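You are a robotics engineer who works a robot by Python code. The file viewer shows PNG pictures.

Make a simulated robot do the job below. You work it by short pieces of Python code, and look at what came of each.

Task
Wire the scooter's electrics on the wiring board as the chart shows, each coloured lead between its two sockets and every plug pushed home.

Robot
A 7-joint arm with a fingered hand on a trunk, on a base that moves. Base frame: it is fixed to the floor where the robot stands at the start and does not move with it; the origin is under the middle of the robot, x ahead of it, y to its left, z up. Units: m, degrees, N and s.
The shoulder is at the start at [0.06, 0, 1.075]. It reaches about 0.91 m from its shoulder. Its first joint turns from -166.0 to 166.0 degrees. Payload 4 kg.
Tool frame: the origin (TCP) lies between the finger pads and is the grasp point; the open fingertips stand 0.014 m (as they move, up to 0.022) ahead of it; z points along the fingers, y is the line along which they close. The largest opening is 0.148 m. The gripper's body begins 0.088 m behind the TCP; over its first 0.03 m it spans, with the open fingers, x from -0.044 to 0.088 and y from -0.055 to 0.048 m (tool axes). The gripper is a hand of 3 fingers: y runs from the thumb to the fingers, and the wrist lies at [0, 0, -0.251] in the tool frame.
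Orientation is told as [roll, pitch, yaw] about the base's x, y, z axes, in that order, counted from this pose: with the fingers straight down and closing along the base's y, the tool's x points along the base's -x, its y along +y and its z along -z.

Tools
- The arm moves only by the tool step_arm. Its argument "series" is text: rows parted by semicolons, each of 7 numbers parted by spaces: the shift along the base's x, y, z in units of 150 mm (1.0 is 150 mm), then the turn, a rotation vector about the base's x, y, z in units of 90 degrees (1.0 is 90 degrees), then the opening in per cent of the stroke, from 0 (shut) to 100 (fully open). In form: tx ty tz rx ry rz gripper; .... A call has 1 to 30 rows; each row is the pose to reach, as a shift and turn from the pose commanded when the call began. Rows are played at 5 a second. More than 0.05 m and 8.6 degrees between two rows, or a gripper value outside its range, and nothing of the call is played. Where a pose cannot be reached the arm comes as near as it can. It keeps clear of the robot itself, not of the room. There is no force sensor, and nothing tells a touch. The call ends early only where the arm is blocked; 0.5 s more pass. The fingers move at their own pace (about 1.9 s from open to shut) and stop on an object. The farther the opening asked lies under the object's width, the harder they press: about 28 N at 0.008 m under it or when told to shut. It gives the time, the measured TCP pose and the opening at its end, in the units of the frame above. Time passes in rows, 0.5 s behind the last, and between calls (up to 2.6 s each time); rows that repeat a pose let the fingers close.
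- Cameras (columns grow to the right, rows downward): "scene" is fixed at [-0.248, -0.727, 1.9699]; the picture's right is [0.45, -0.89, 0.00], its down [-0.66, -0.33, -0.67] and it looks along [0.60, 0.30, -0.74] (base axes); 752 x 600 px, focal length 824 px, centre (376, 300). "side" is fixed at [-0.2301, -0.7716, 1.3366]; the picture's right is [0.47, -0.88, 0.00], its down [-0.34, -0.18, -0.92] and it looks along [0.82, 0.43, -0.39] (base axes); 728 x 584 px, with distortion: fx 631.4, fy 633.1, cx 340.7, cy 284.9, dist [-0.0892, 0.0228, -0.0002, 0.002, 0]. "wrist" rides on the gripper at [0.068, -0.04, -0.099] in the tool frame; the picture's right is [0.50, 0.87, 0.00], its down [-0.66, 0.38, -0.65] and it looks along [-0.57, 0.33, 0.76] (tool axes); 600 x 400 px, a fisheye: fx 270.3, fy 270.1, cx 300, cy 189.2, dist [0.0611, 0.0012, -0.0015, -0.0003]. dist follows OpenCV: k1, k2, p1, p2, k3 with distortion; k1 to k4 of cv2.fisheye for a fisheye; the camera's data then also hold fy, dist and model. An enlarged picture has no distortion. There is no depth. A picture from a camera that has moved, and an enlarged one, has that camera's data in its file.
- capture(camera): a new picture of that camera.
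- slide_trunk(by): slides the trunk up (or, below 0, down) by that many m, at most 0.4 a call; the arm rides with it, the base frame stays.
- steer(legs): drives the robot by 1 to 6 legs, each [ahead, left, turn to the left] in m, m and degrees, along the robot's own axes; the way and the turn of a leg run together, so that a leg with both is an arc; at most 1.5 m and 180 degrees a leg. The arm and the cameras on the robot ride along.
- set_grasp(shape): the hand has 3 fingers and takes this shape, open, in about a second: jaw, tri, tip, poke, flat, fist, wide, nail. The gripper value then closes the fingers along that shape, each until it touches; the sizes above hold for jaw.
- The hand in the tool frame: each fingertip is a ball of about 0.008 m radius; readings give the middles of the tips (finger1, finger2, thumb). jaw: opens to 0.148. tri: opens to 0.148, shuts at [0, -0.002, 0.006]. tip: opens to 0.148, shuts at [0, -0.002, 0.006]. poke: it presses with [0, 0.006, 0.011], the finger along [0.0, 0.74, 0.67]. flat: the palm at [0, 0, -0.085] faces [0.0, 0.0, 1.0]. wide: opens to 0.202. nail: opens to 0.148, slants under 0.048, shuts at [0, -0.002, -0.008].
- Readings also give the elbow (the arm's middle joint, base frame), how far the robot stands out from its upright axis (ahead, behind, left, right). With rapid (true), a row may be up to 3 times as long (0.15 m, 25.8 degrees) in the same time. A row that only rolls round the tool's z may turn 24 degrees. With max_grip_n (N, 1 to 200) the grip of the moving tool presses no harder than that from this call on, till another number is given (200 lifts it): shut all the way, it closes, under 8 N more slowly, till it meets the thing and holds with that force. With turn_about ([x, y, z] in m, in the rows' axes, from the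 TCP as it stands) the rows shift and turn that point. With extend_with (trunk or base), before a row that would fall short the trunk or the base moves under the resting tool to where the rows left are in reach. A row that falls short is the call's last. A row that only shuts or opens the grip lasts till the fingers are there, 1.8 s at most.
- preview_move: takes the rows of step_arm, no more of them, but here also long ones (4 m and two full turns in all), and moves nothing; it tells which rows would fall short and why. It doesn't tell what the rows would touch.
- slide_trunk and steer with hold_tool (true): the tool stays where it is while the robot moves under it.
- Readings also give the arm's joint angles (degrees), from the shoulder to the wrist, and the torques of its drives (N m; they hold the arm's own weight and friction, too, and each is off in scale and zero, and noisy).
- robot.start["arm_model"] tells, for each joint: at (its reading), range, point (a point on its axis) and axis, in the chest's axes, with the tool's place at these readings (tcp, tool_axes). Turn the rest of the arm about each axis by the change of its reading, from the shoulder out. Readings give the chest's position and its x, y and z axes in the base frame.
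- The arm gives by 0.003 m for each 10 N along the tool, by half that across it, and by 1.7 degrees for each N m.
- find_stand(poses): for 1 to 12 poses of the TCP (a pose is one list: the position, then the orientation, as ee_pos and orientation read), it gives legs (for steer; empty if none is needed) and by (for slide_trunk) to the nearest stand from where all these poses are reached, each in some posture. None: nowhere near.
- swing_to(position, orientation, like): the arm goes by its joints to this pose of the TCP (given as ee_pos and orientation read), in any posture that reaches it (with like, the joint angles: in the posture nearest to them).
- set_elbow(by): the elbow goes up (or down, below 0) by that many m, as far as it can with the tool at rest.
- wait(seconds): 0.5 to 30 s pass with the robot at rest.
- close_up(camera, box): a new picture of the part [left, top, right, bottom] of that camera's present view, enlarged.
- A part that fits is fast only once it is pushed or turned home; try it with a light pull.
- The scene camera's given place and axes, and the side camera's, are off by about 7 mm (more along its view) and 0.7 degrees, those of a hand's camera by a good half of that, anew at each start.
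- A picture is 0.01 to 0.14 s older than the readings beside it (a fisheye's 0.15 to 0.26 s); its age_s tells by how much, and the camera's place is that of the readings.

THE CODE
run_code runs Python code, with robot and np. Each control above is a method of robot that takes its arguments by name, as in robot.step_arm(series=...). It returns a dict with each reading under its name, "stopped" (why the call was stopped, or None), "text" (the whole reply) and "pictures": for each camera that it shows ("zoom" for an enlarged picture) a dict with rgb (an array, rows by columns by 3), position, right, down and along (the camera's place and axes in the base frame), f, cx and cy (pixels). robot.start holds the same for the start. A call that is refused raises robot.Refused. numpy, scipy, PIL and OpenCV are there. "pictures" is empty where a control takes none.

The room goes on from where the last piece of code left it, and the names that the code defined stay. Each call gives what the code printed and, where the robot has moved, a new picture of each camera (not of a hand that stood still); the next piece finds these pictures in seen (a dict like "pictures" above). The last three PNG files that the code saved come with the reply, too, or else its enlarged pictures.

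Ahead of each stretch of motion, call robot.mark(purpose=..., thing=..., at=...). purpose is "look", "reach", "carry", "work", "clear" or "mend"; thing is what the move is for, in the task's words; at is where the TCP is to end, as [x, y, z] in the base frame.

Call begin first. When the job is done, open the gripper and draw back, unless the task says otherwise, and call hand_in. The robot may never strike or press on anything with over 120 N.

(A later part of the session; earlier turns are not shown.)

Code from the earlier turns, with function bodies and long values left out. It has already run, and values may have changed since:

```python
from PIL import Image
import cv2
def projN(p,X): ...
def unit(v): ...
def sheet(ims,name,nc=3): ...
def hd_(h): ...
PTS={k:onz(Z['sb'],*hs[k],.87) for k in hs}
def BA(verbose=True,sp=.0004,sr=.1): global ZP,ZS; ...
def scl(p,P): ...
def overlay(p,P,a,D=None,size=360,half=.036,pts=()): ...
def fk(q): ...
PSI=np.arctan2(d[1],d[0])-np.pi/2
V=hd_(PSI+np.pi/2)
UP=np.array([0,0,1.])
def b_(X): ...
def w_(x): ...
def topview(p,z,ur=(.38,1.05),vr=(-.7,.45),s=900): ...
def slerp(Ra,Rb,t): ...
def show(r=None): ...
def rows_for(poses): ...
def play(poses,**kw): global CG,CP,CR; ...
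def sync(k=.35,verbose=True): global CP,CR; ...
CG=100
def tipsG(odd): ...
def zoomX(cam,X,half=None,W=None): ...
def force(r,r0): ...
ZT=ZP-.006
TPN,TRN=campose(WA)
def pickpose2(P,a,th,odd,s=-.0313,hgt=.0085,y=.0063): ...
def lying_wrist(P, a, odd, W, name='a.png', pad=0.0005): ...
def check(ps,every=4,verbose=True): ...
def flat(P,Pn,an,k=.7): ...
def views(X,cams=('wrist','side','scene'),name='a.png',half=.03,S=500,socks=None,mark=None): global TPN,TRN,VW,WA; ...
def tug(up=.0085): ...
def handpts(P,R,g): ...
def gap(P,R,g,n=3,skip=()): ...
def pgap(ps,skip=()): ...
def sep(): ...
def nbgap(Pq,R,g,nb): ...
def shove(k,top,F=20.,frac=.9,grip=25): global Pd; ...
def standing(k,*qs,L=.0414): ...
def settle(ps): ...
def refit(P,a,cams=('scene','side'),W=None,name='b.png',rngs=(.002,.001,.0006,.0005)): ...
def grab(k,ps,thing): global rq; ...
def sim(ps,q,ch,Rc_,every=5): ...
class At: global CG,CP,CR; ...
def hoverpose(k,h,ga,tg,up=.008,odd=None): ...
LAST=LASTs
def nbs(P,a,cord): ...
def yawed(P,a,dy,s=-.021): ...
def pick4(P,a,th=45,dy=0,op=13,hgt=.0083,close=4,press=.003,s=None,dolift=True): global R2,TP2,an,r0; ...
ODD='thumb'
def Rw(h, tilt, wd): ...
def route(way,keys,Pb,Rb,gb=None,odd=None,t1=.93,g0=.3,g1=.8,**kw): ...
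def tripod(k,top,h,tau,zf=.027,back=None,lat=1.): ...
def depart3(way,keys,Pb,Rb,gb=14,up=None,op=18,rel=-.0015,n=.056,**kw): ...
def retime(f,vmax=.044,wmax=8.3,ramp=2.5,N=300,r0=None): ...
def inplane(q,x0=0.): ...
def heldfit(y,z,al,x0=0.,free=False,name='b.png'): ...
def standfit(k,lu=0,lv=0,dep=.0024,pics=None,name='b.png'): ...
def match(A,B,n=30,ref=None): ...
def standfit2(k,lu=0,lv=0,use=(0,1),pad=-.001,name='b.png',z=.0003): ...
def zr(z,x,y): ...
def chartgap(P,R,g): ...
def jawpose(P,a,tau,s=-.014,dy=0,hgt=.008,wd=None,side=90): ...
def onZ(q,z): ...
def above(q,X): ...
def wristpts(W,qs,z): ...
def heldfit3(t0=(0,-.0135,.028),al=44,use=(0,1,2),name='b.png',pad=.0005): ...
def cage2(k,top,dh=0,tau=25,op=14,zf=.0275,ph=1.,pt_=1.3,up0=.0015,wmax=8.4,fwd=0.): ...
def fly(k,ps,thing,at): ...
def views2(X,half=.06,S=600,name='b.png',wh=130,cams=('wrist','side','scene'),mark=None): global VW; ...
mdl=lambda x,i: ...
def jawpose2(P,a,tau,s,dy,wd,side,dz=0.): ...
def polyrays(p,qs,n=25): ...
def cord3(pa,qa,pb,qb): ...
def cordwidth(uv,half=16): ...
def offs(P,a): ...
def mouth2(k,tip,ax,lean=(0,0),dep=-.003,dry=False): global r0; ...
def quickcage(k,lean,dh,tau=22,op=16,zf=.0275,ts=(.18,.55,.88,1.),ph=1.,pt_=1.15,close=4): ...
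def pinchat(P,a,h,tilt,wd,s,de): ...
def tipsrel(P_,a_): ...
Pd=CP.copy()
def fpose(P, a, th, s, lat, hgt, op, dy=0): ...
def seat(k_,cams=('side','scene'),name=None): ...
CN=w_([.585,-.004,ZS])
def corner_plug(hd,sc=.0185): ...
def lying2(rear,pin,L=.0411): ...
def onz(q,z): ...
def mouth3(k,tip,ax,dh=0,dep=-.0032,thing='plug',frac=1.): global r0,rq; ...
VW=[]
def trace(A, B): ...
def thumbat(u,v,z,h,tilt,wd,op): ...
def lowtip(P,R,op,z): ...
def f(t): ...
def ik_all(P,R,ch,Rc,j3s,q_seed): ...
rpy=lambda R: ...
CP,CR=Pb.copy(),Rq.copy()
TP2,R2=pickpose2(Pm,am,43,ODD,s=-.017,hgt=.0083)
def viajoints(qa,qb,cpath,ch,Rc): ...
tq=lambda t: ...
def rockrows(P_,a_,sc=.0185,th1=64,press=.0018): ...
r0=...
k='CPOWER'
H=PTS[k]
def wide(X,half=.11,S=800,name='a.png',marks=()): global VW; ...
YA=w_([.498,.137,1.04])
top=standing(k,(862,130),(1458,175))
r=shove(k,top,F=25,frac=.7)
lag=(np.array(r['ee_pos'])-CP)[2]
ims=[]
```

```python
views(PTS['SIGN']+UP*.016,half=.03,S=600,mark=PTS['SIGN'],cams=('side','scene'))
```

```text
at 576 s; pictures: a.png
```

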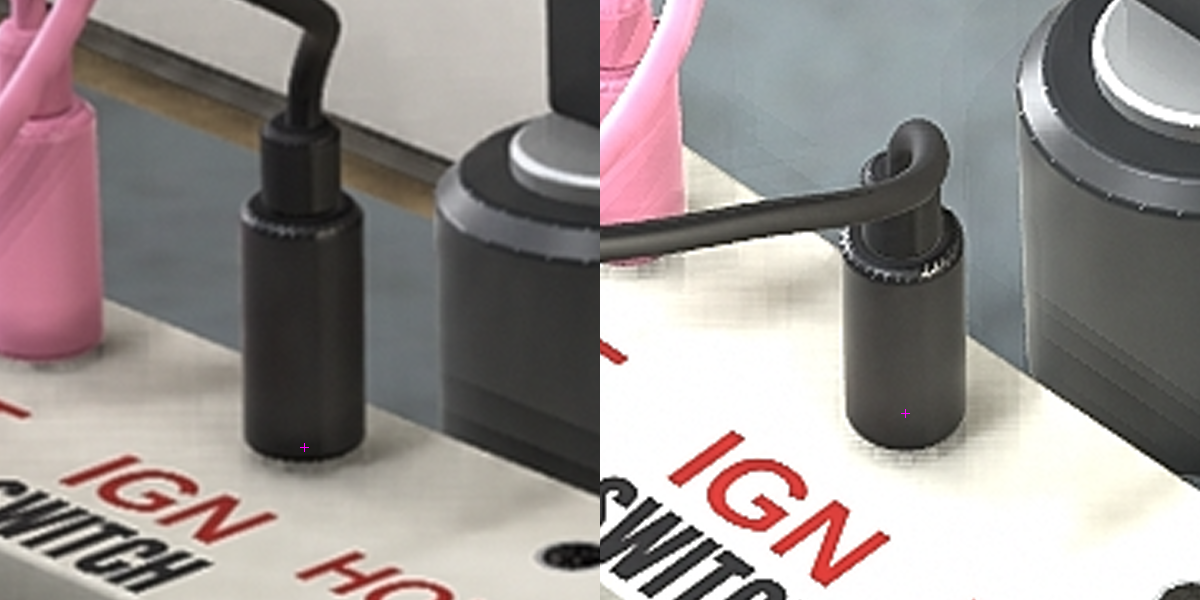

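```python
pz=zoomX('scene',w_([.62,-.52,ZT]),half=150); Image.fromarray(topview(pz,ZP,(.42,.95),(-.68,-.36),1800)).save('c.png')
U1,au1=refit(w_([.645,-.482,ZP]),hd_(np.radians(-15)+PSI),name='a.png')
U2,au2=refit(w_([.634,-.522,ZP]),hd_(np.radians(-15)+PSI),name='b.png')
```

```text
front(b) [ 0.6467 -0.4827  0.826 ] hd -15.2 pitch 2.6 0.15 136
front(b) [ 0.6365 -0.522   0.8258] hd -12.2 pitch 2.2 0.17 131
at 576 s; pictures: c.png, a.png, b.png
```

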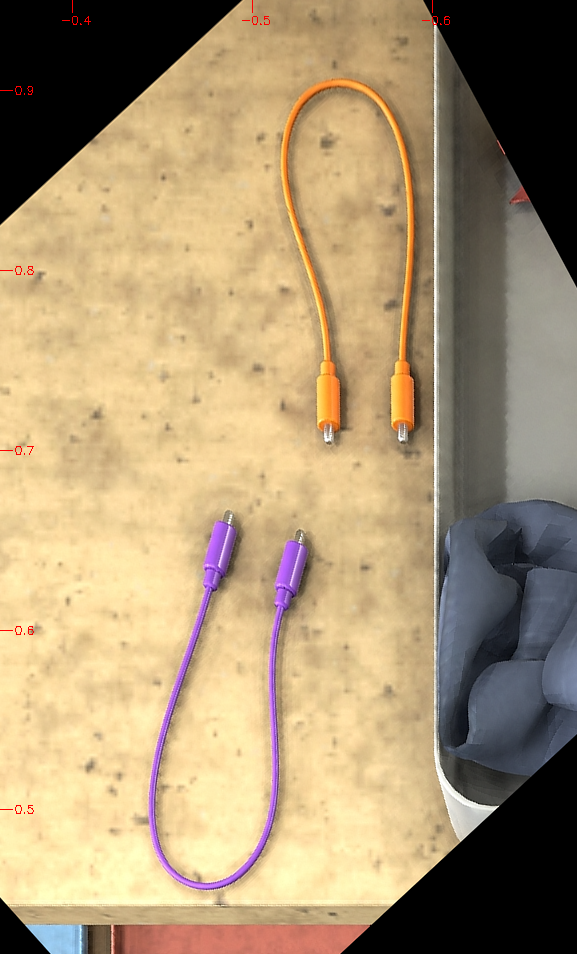

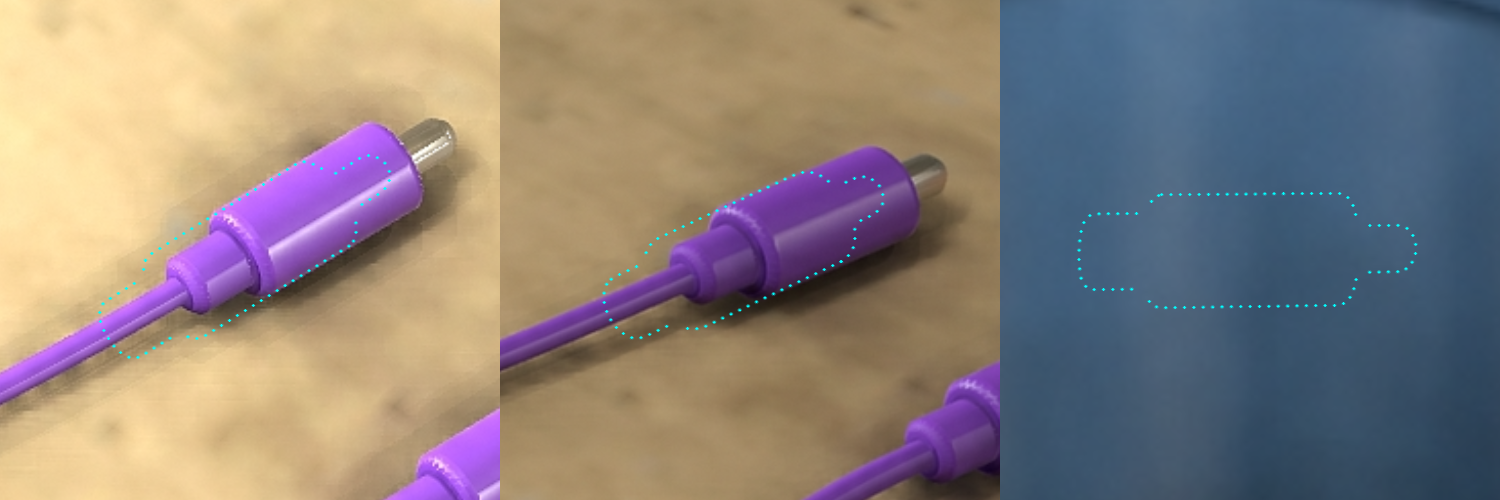

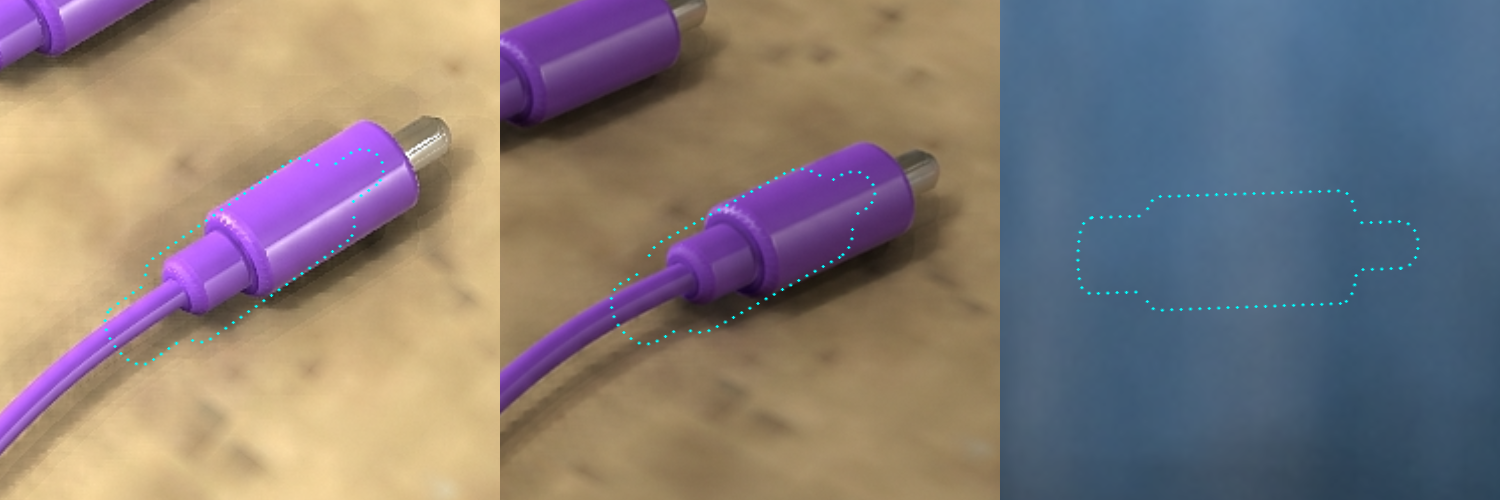

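```python
U1,au1=refit(U1+au1*.011,au1,name='a.png')
U2,au2=refit(U2+au2*.011,au2,name='b.png')
U1[2]=U2[2]=ZP; au1=unit(au1*[1,1,0]); au2=unit(au2*[1,1,0])
for nm,(P,a),nb in (('1',(U1,au1),nbs(U2,au2,(.57,-.511))),('2',(U2,au2),nbs(U1,au1,(.57,-.459)))):
    for th in (43,39):
        for dy in (-15,-8,0,8,15):
            Pq,Rq=pickpose2(*yawed(P,a,dy,-.017),th,ODD,s=-.017); print(nm,th,dy,nbgap(Pq,Rq,13,nb),gap(Pq,Rq,13,n=1))
```

```text
front(b) [ 0.6572 -0.4857  0.8257] hd -15.8 pitch 0.8 0.13 231
front(b) [ 0.6463 -0.5254  0.8261] hd -15.8 pitch 0.9 0.13 236
1 43 -15 ([6.8, 4.4, 5.7], -1.6) [('tray', 75)]
1 43 -8 ([3.1, 0.4, 2.6], -1.6) [('tray', 68)]
1 43 0 ([-1.4, -3.2, -1.0], -1.6) [('tray', 61)]
1 43 8 ([-5.7, -5.3, -3.0], -1.6) [('tray', 54)]
1 43 15 ([-8.3, -6.4, -3.0], -1.6) [('tray', 50)]
1 39 -15 ([6.9, 4.7, 6.1], -1.5) [('tray', 73)]
1 39 -8 ([3.3, 0.8, 3.0], -1.5) [('tray', 67)]
1 39 0 ([-1.0, -2.6, -0.4], -1.5) [('tray', 60)]
1 39 8 ([-5.1, -4.4, -1.7], -1.5) [('tray', 55)]
1 39 15 ([-7.4, -5.5, -1.5], -1.5) [('tray', 52)]
2 43 -15 ([-8.4, -6.4, -2.8], -1.6) [('tray', 44)]
2 43 -8 ([-6.0, -5.3, -3.1], -1.6) [('tray', 38)]
2 43 0 ([-1.7, -3.3, -1.1], -1.6) [('tray', 33)]
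2 43 8 ([2.8, 0.2, 2.0], -1.6) [('tray', 30)]
2 43 15 ([6.5, 4.2, 4.8], -1.6) [('tray', 25)]
2 39 -15 ([-7.4, -5.4, -1.2], -1.5) [('tray', 43)]
2 39 -8 ([-5.3, -4.4, -1.7], -1.5) [('tray', 39)]
2 39 0 ([-1.4, -2.6, -0.4], -1.5) [('tray', 35)]
2 39 8 ([3.0, 0.7, 2.9], -1.5) [('tray', 31)]
2 39 15 ([6.6, 4.4, 5.3], -1.5) [('tray', 25)]
at 576 s; pictures: a.png, b.png
```

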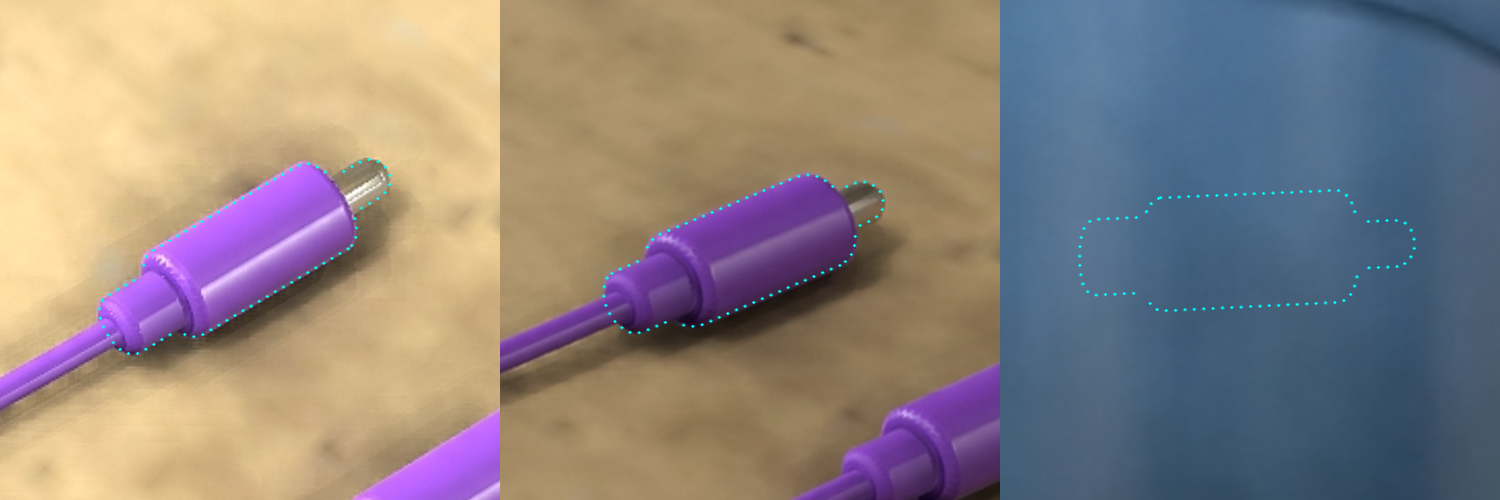

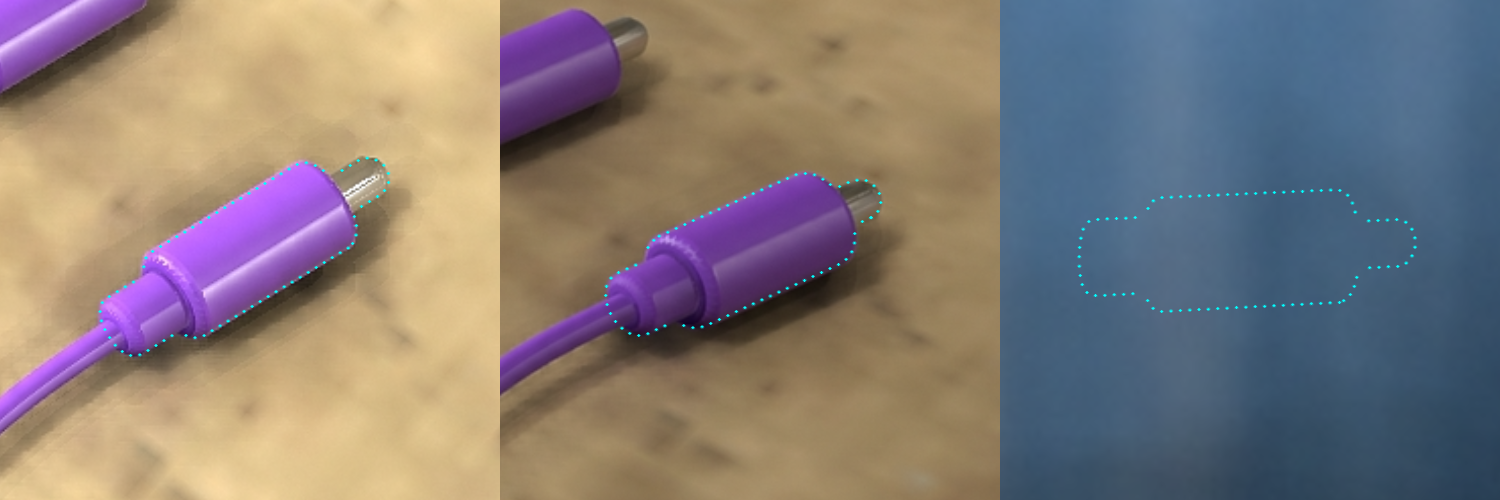

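```python
def yel(ps):
    out=[]
    for p in ps:
        X,r=handpts(*p); out.append(int(1000*min((np.linalg.norm(X-b_(Y),axis=1)-r).min() for Y in (YA,YA-UP*.045,w_([.50,.16,.94]),w_([.50,.09,.94])))))
    return out
Pq,Rq=pickpose2(*yawed(U1,au1,-8,-.017),43,ODD,s=-.017); Pb=Pq+UP*.016
P0=CP-UP*.0012
pre=[(P0,CR,8),(P0+UP*.004,CR,12),(P0+UP*.016,CR,14),(P0+UP*.042,CR,14),(P0+UP*.075,CR,14)]
with At(*pre[-1]): ps=route([(.622,.21,.992),(.625,.10,1.005),(.615,-.15,.975),(.625,-.40,.915),b_(Pb+UP*.022)],[(.12,140,8,170),(.35,95,14,200),(.62,30,30,195),(.82,-14,41,165)],Pb,Rq,gb=13,r0=.9)
ps=settle(pre+ps); check(ps,every=3); pgap(ps); print(yel(ps))
print(robot.preview_move(series=rows_for(ps[:30]))['text'])
```

```text
2 [-42  42   6  53 -13  84  76] [0.624 0.227 0.897] 0.301
   5 [-42  43   6  38 -12  98  75] [0.623 0.219 0.979] 0.297
   8 [-31  21   3  68  -6  83  85] [0.625 0.109 1.006] 0.199
   11 [-25  10  -3  86   0  72  97] [0.624 0.019 0.998] 0.135
   14 [-19   2  -8  98   3  63 108] [ 0.62  -0.063  0.989] 0.114
   17 [-14  -4 -14 109   7  53 118] [ 0.616 -0.137  0.977] 0.13
   20 [ -8  -6 -21 115  16  46 123] [ 0.613 -0.212  0.963] 0.147
   23 [ -2  -5 -27 118  22  38 131] [ 0.614 -0.288  0.945] 0.163
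   26 [  1  -1 -31 123  31  21 136] [ 0.621 -0.374  0.922] 0.179
   29 [ 15  15 -29 115  65  20 108] [ 0.641 -0.479  0.878] 0.191
   32 [ 20  18 -24 116  76  18  96] [ 0.642 -0.481  0.852] 0.208
rows 33 ik err 0.0002 shelf gap 0.114 joint margin 17 lowest [44, 48, 60, 86, 119, 141, 166, 170, 169, 166, 163, 159, 156, 152, 148, 144, 140, 136, 131, 127, 122, 116, 111, 105, 99, 91, 83, 72, 58, 39, 19, 13, 12]
least gap ('bCDI', 8) at row 0 of 33 [8, 12, 19, 28, 54, 78, 114, 134, 132, 126, 122, 122, 121, 123, 126, 134, 145, 160, 177, 190, 203, 219, 235, 250, 241, 218, 189, 154, 116, 89, 81, 78, 77]
[99, 99, 98, 99, 106, 107, 99, 81, 76, 82, 95, 113, 134, 153, 170, 189, 209, 229, 245, 261, 279, 298, 316, 334, 353, 376, 399, 418, 440, 460, 458, 456, 456]
every row is in reach
fingertips at the last pose, as now bent (base frame): [[0.479, -0.642, 0.873], [0.489, -0.63, 0.871], [0.494, -0.645, 0.884]]
at 576 s; pictures: scene, wrist, side
```

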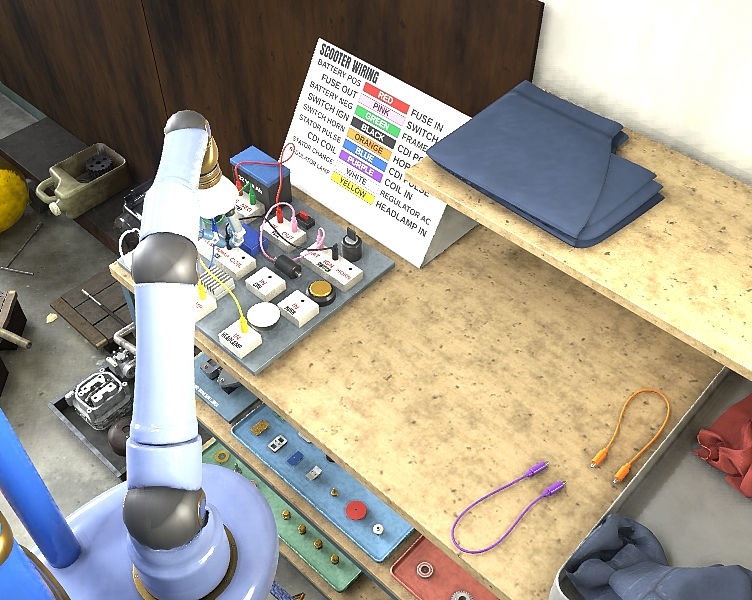

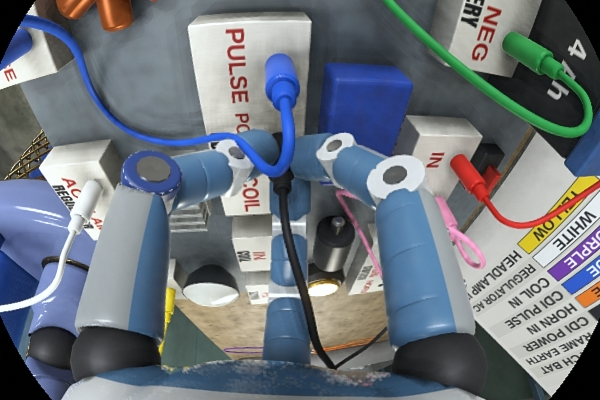

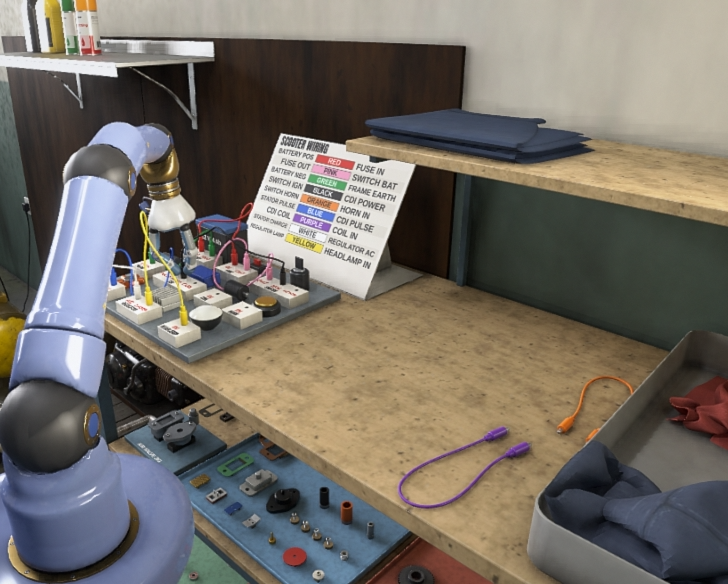

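```python
r=fly('CPOWER',ps,'purple plug',Pq); show(); W=sync()
views(U1-au1*.015,half=.036,S=600,name='b.png')
sheet([overlay(v[0],U1,au1,size=600,half=.036) for v in VW],'a.png',3)
try: Pn,an_=lying_wrist(U1,au1,ODD,W,name=None)
except Exception as e: print(e)
ims=[]
for kk_ in ('CPOWER','SIGN','FOUT'): ims+=seat(kk_)
sheet(ims,'c.png',6)
```

```text
t 583.3 tcp(b) [ 0.6416 -0.4816  0.8507] ori [-43.1, -0.2, 50.2] open 0.0201 q [20.8, 17.5, -22.7, 116.5, 75.5, 18.1, 96.2] elbow [ 0.3048 -0.2203  1.2246] chest [ 0.126  -0.1605  0.9155]
tips [ 14.6   8.6   6.8 -15.3   9.5   5.9  -0.7 -17.9   5.5] tau [0.06, -15.96, -0.82, -5.11, 0.25, 0.03, -0.06]
err mm [-0.7 -0.8 -1.4] deg [ 0.08 -0.11 -0.07]
wrist sees it off by [1.2 0.3 0. ] turn 0.5 0.03 56
CPOWER lean [ 1.6 -1.7] front [ 0.   -0.62 -0.14] 0.07 190
SIGN lean [-0.8 -2.3] front [-0.01 -0.13  0.57] 0.12 189
FOUT lean [2.1 0.7] front [-0.02 -0.5   0.61] 0.16 192
at 583 s; pictures: scene, wrist, side, b.png, a.png, c.png
```

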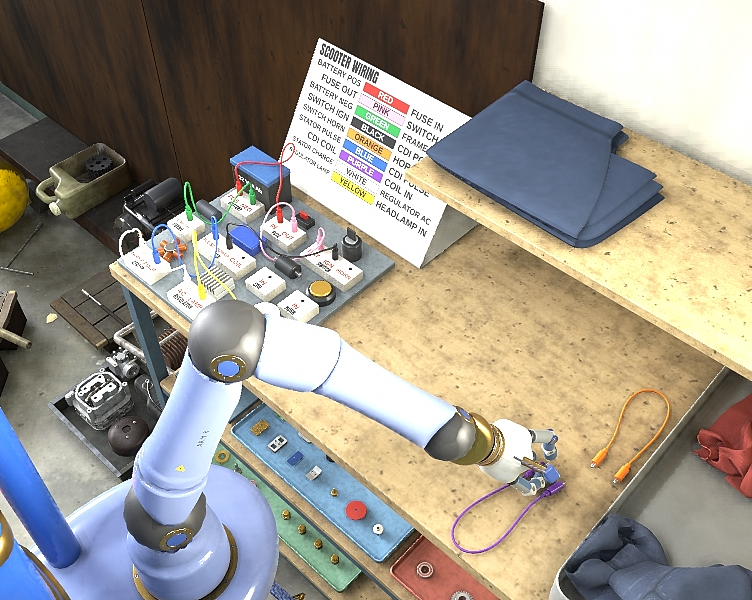

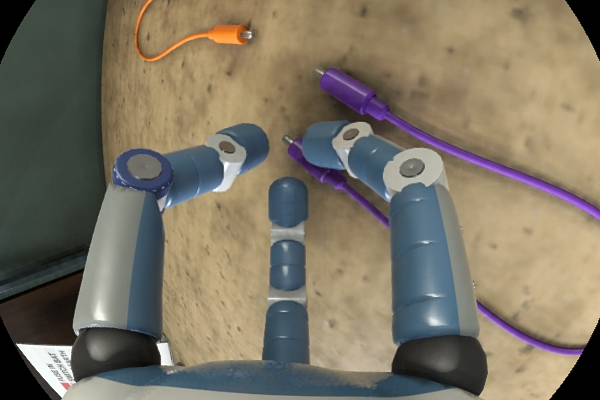

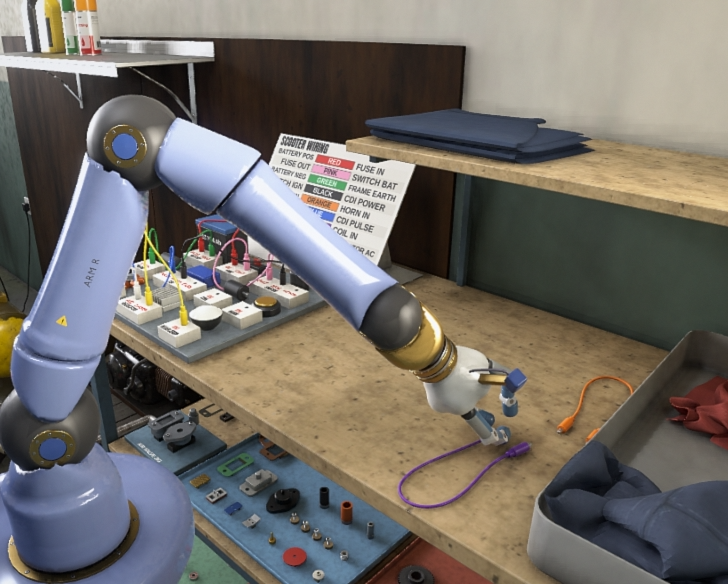

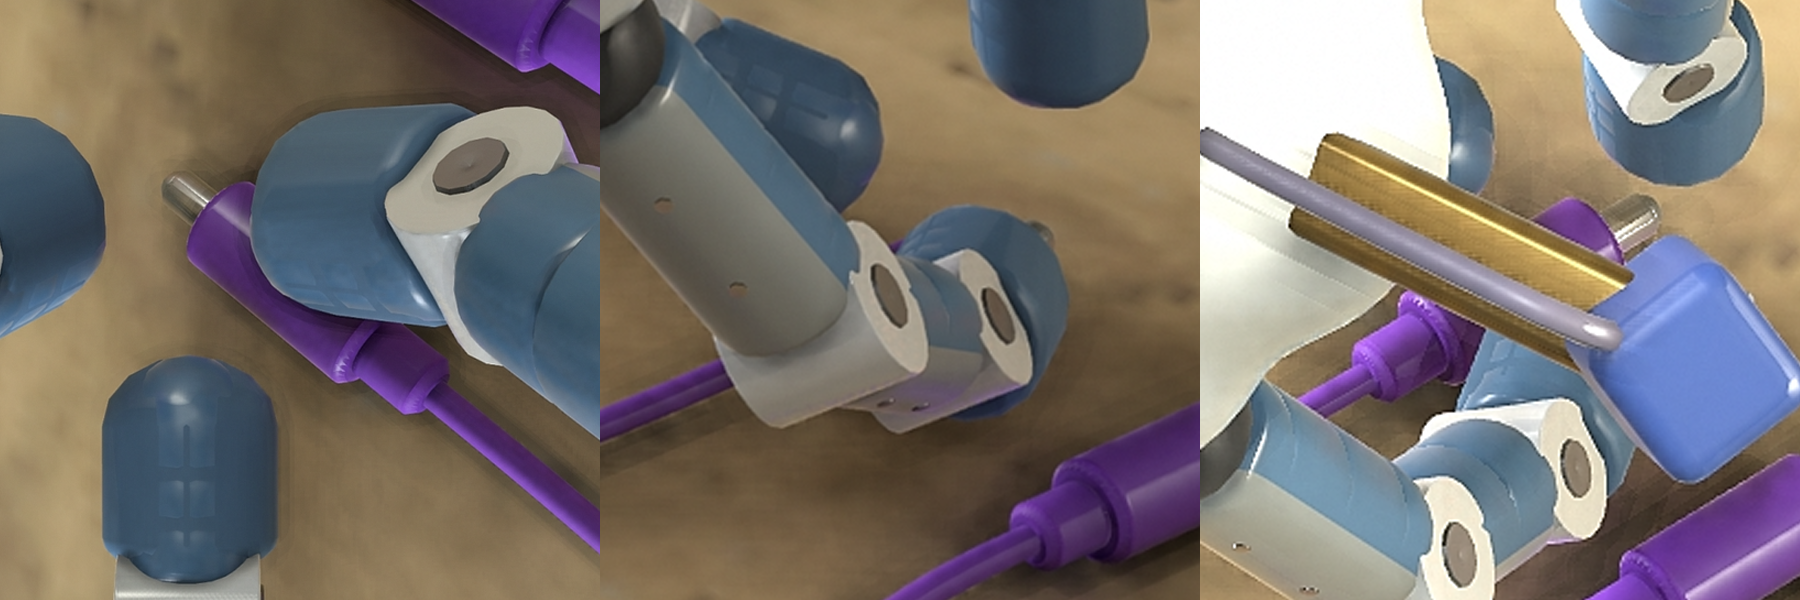

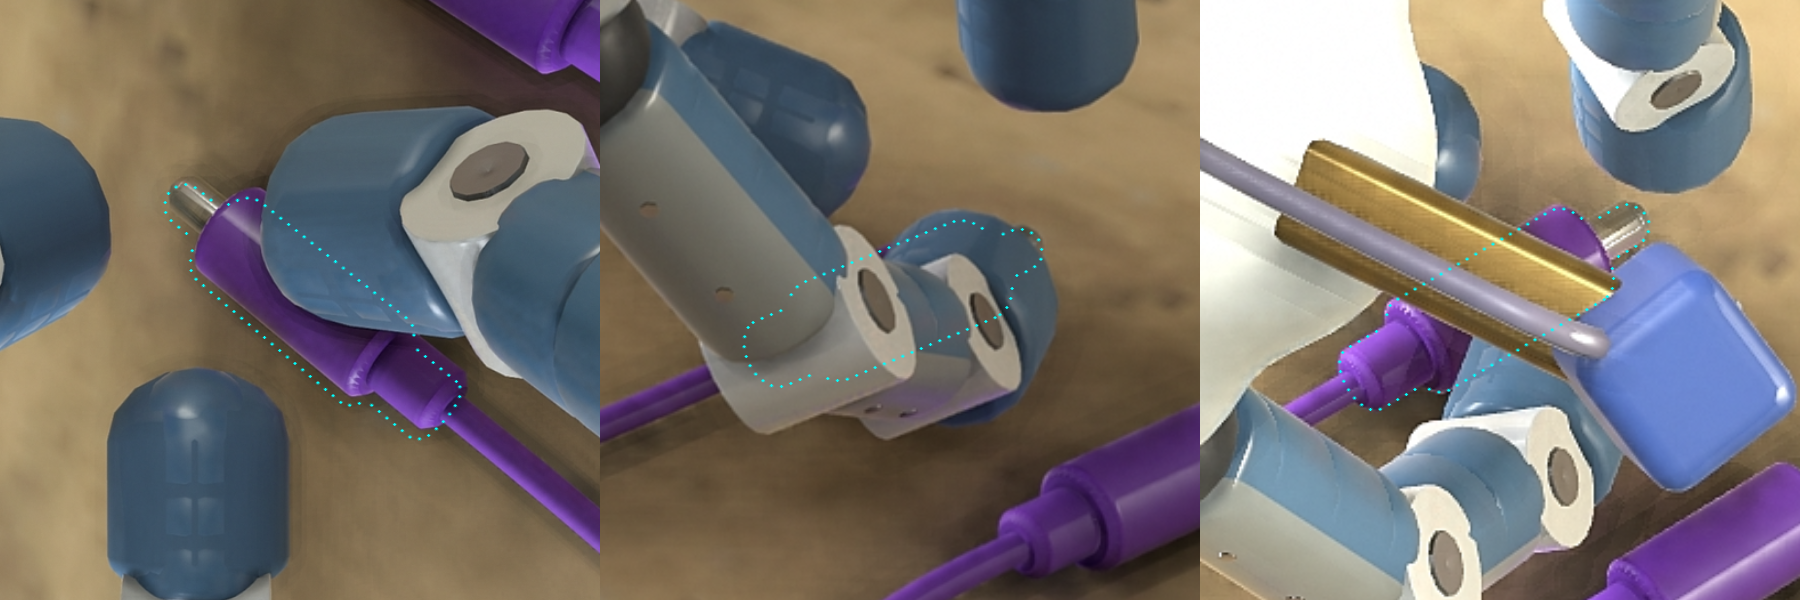

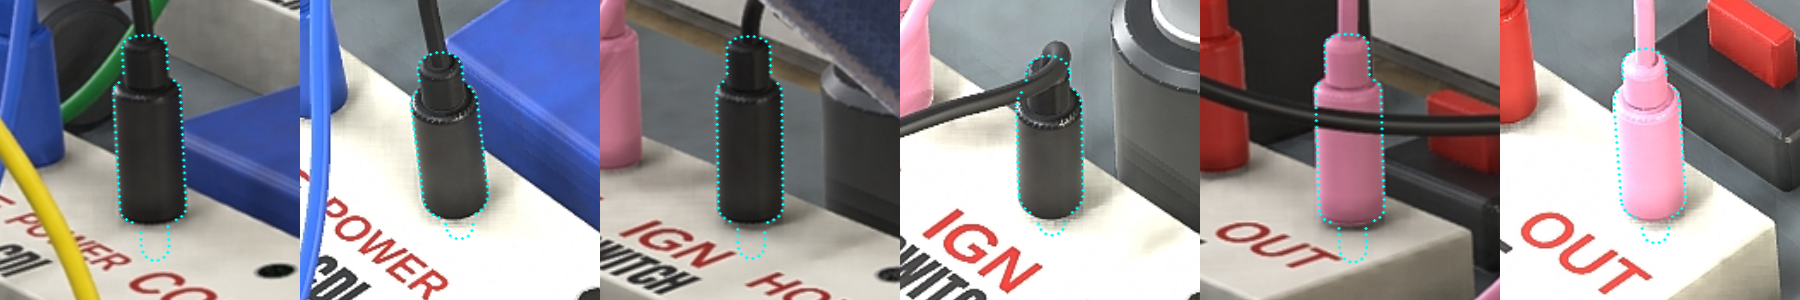

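```python
Pm,am=flat(U1,Pn,an_,.7)
def pick5(P,a,dy=0,th=43,s=-.017):
    global TP2,R2,r0
    TP2,R2=pickpose2(*yawed(P,a,dy,s),th,ODD,s=s,hgt=.0083); r0=LAST; hi=(CP-TP2)[2]>.009
    ps=([(TP2+UP*.008,slerp(CR,R2,.85),13)] if hi else [])+[(TP2+UP*.003,R2,13),(TP2+UP*.0005,R2,13),(TP2,R2,4),(TP2,R2,4),(TP2-UP*.003,R2,4)]
    r=play(ps,max_grip_n=5); print('tcp-cmd',np.round(b_(np.array(r['ee_pos'])-CP)*1000,1),'F',force(r,r0),'tips',tipsG(ODD),'sep',round(sep(),1))
    views(P-a*.018,name='b.png')
pick5(Pm,am,-8)
```

```text
tcp-cmd [-0.1  1.1  1.9] F [-0.1  1.2  4.7] tips [[11.6, 4.0, 4.8], [-12.4, 3.1, 4.7], [0.6, -9.4, 4.3]] sep 24.0
at 586 s; pictures: scene, wrist, side, b.png
```

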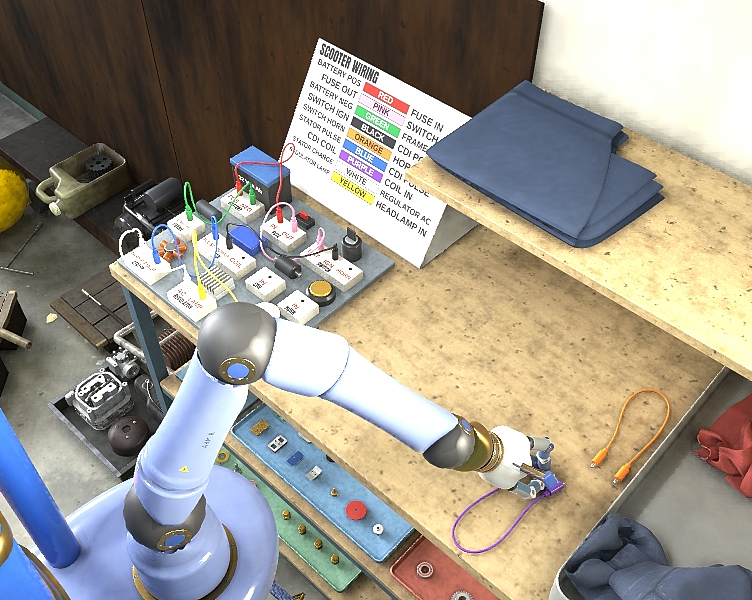

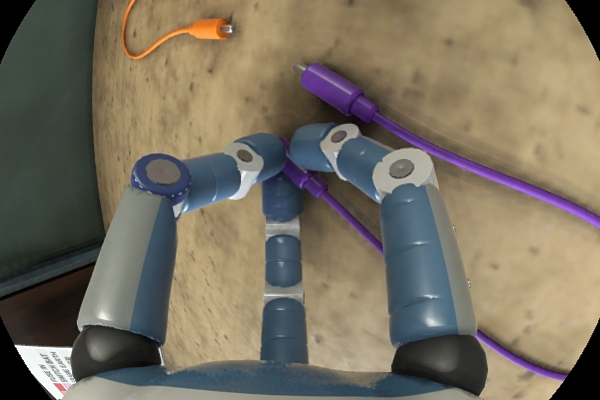

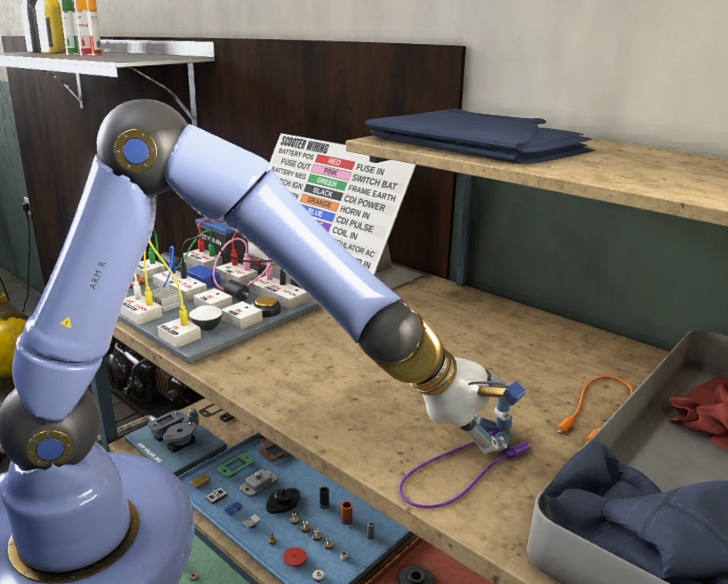

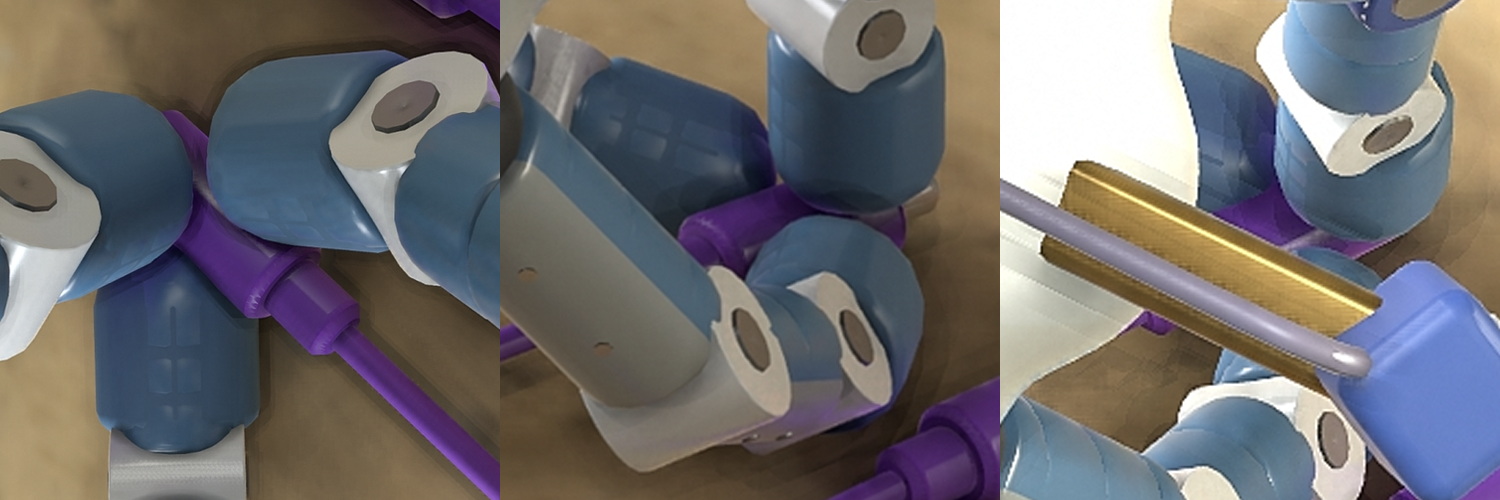

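```python
Pc,ac=corner_plug(64,.0185); Pb,Rb=pickpose2(*yawed(Pc+UP*.008,ac,-7,-.017),43,ODD,s=-.0175,hgt=.0083)
pre=[(TP2+UP*z-am*b,CR,CG) for z,b in ((.001,0),(.005,0),(.014,.001))]
with At(*pre[-1]): ps=route([b_(TP2+UP*.036+V*.012),(.665,-.36,.89),(.64,-.18,.90),(.585,-.055,.897),b_(Pb+UP*.008-ac*.010)],[(.4,15,43,195),(.75,48,43,228)],Pb,Rb,r0=1.8,vmax=.036)
ps=settle(pre+ps); check(ps); pgap(ps)
robot.mark(purpose='carry',thing='purple plug to the horn block corner for a deeper grip',at=Pb.tolist())
r=play(ps); print(tipsG(ODD),round(sep(),1))
W=sync(); views(Pc+UP*.008-ac*.014,half=.034,S=600,socks=['HORNIN'],mark=CN,cams=('wrist','side'))
```

```text
3 [ 21  17 -23 116  73  20  97] [ 0.641 -0.477  0.859] 0.204
   7 [ 16  10 -19 118  63  32  92] [ 0.666 -0.353  0.89 ] 0.17
   11 [ 11   6 -13 121  58  42  84] [ 0.652 -0.212  0.899] 0.165
   15 [  5   0  -7 128  58  47  76] [ 0.594 -0.082  0.898] 0.195
   19 [ -2   1   0 131  63  39  78] [ 0.586 -0.003  0.882] 0.205
   20 [ -2   1   0 131  63  39  78] [ 0.586 -0.002  0.882] 0.205
rows 21 ik err 0.0002 shelf gap 0.164 joint margin 16 lowest [-1, 3, 12, 22, 42, 50, 52, 53, 54, 57, 59, 61, 63, 63, 62, 61, 59, 56, 49, 45, 45]
least gap ('bHORN', 9) at row 19 of 21 [68, 70, 76, 83, 106, 131, 155, 182, 211, 235, 206, 177, 149, 123, 95, 69, 42, 24, 13, 9, 9]
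[[12.0, 5.3, 4.6], [-12.4, 3.8, 5.1], [0.3, -8.9, 4.0]] 24.5
err mm [ 0.8  0.4 -1.3] deg [-0.18 -0.15 -0.16]
HORNIN 0.5 ok;
at 591 s; pictures: scene, wrist, side, a.png
```

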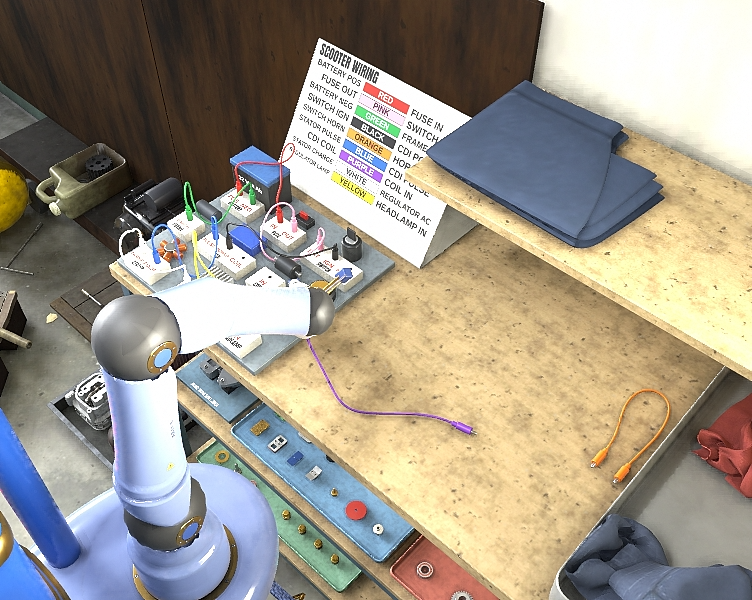

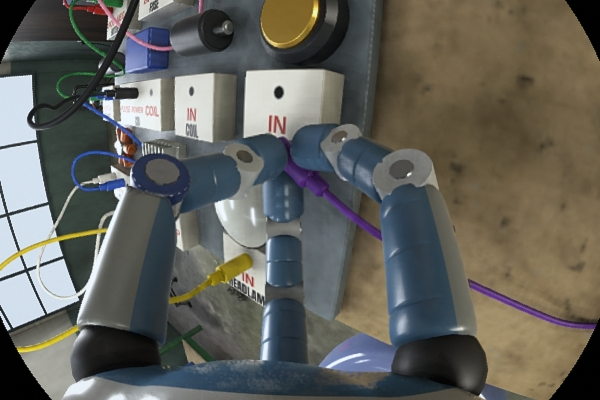

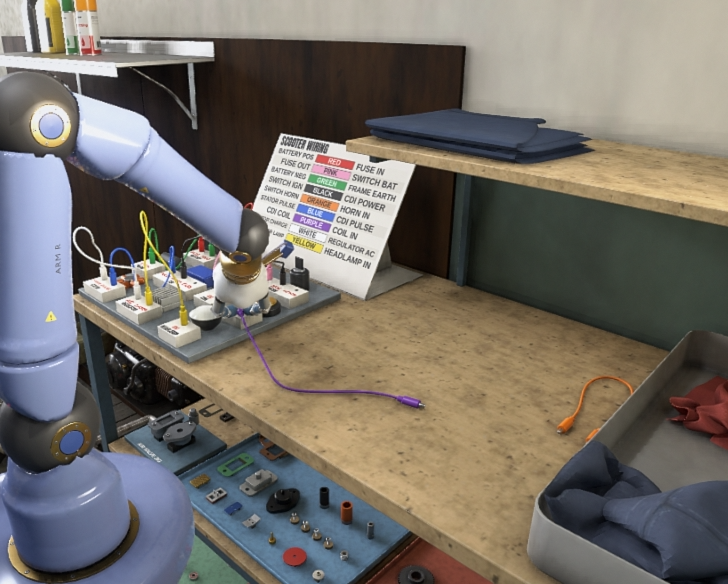

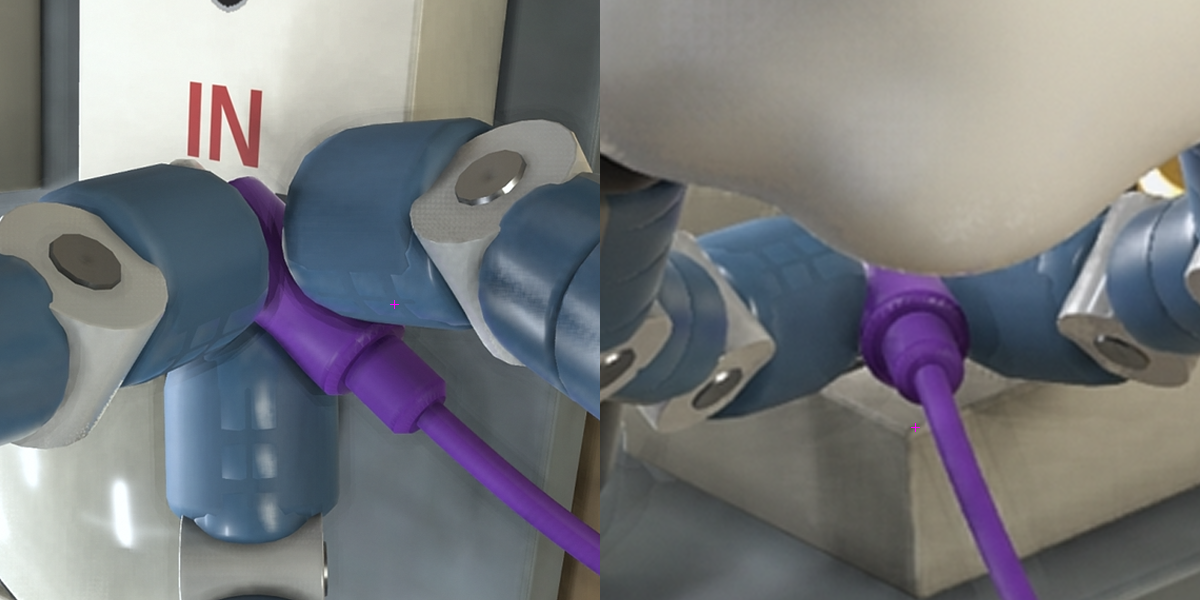

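```python
P_,a_=lying2([(423,412),(927,371)],(187,176))
tipsrel(P_,a_)
sheet([overlay(v[0],P_,a_,size=600,half=.034) for v in VW[:2]],'b.png',2)
print([np.round(b_(TPN+TRN@np.array(t)-CN)*1000,1).tolist() for t in LAST['fingertips']], np.round(b_(TPN-CP)*1000,1))
```

```text
point [ -7.2 -12.8  13.7] miss [0.2 0.2]
front [10.  17.3 13. ] hd 60.2 pitch -1.2 disc 21.3
tips along/off [(19.7, 12.0), (16.9, 13.0), (9.3, 13.0)]
axis at tips [0.3 7.9 5.7] -20.2
[[10.4, -5.6, 16.0], [-9.2, 8.9, 16.6], [6.1, 9.2, 26.1]] [-0.4 -0.2 -1.2]
at 591 s; pictures: b.png
```

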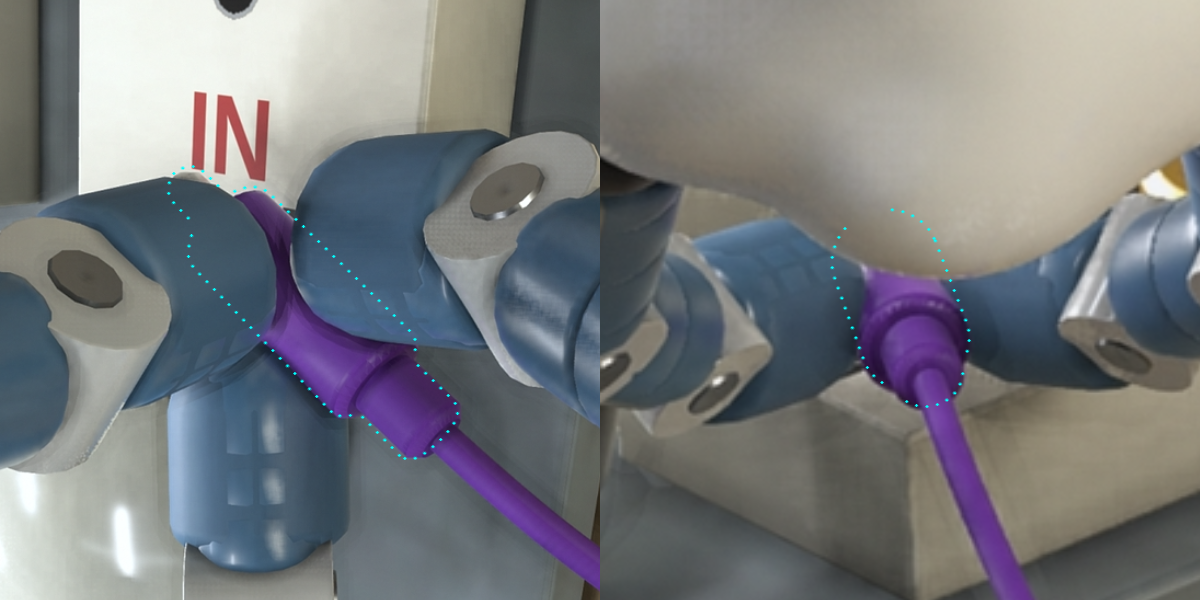

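```python
ps,Pc,ac=rockrows(P_,a_,th1=63,press=.0013); check(ps,verbose=False); pgap(ps)
t=robot.preview_move(series=rows_for(ps))['text']; print(t)
if t.startswith('every row'):
    robot.mark(purpose='reach',thing='purple plug: deeper grip on the block corner',at=ps[-1][0].tolist())
    r0=LAST; r=play(ps); print(force(r,r0),tipsG(ODD),np.round(b_(np.array(r['ee_pos'])-CP)*1000,1))
    views(Pc-ac*.014,half=.034,S=600,socks=['HORNIN'],mark=CN,cams=('wrist','scene'))
    views2(w_([.63,.15,.90]),half=.10,S=700,cams=('side','scene'),name='b.png',mark=PTS['COILIN']) if False else None
```

```text
shift [-0.9 -1.2 -7.2] thumb s -9.3 opens ahead by 6.9 ends ahead of corner 6.4
rows 9 ik err 0.0 shelf gap 0.208 joint margin 7 lowest [40, 37, 36, 30, 29, 27, 25, 22, 22]
least gap ('bHORN', 1) at row 2 of 9 [5, 2, 1, 5, 6, 6, 4, 3, 3]
every row is in reach
fingertips at the last pose, as now bent (base frame): [[0.568, -0.176, 0.857], [0.551, -0.159, 0.858], [0.563, -0.164, 0.87]]
[ 4.1  1.8 -2.2] [[14.7, 7.7, 6.2], [-14.5, 7.9, 5.9], [0.0, -17.9, 7.3]] [-1.1  0.3  0.9]
HORNIN 1.7 ok;
at 593 s; pictures: scene, wrist, side, a.png
```

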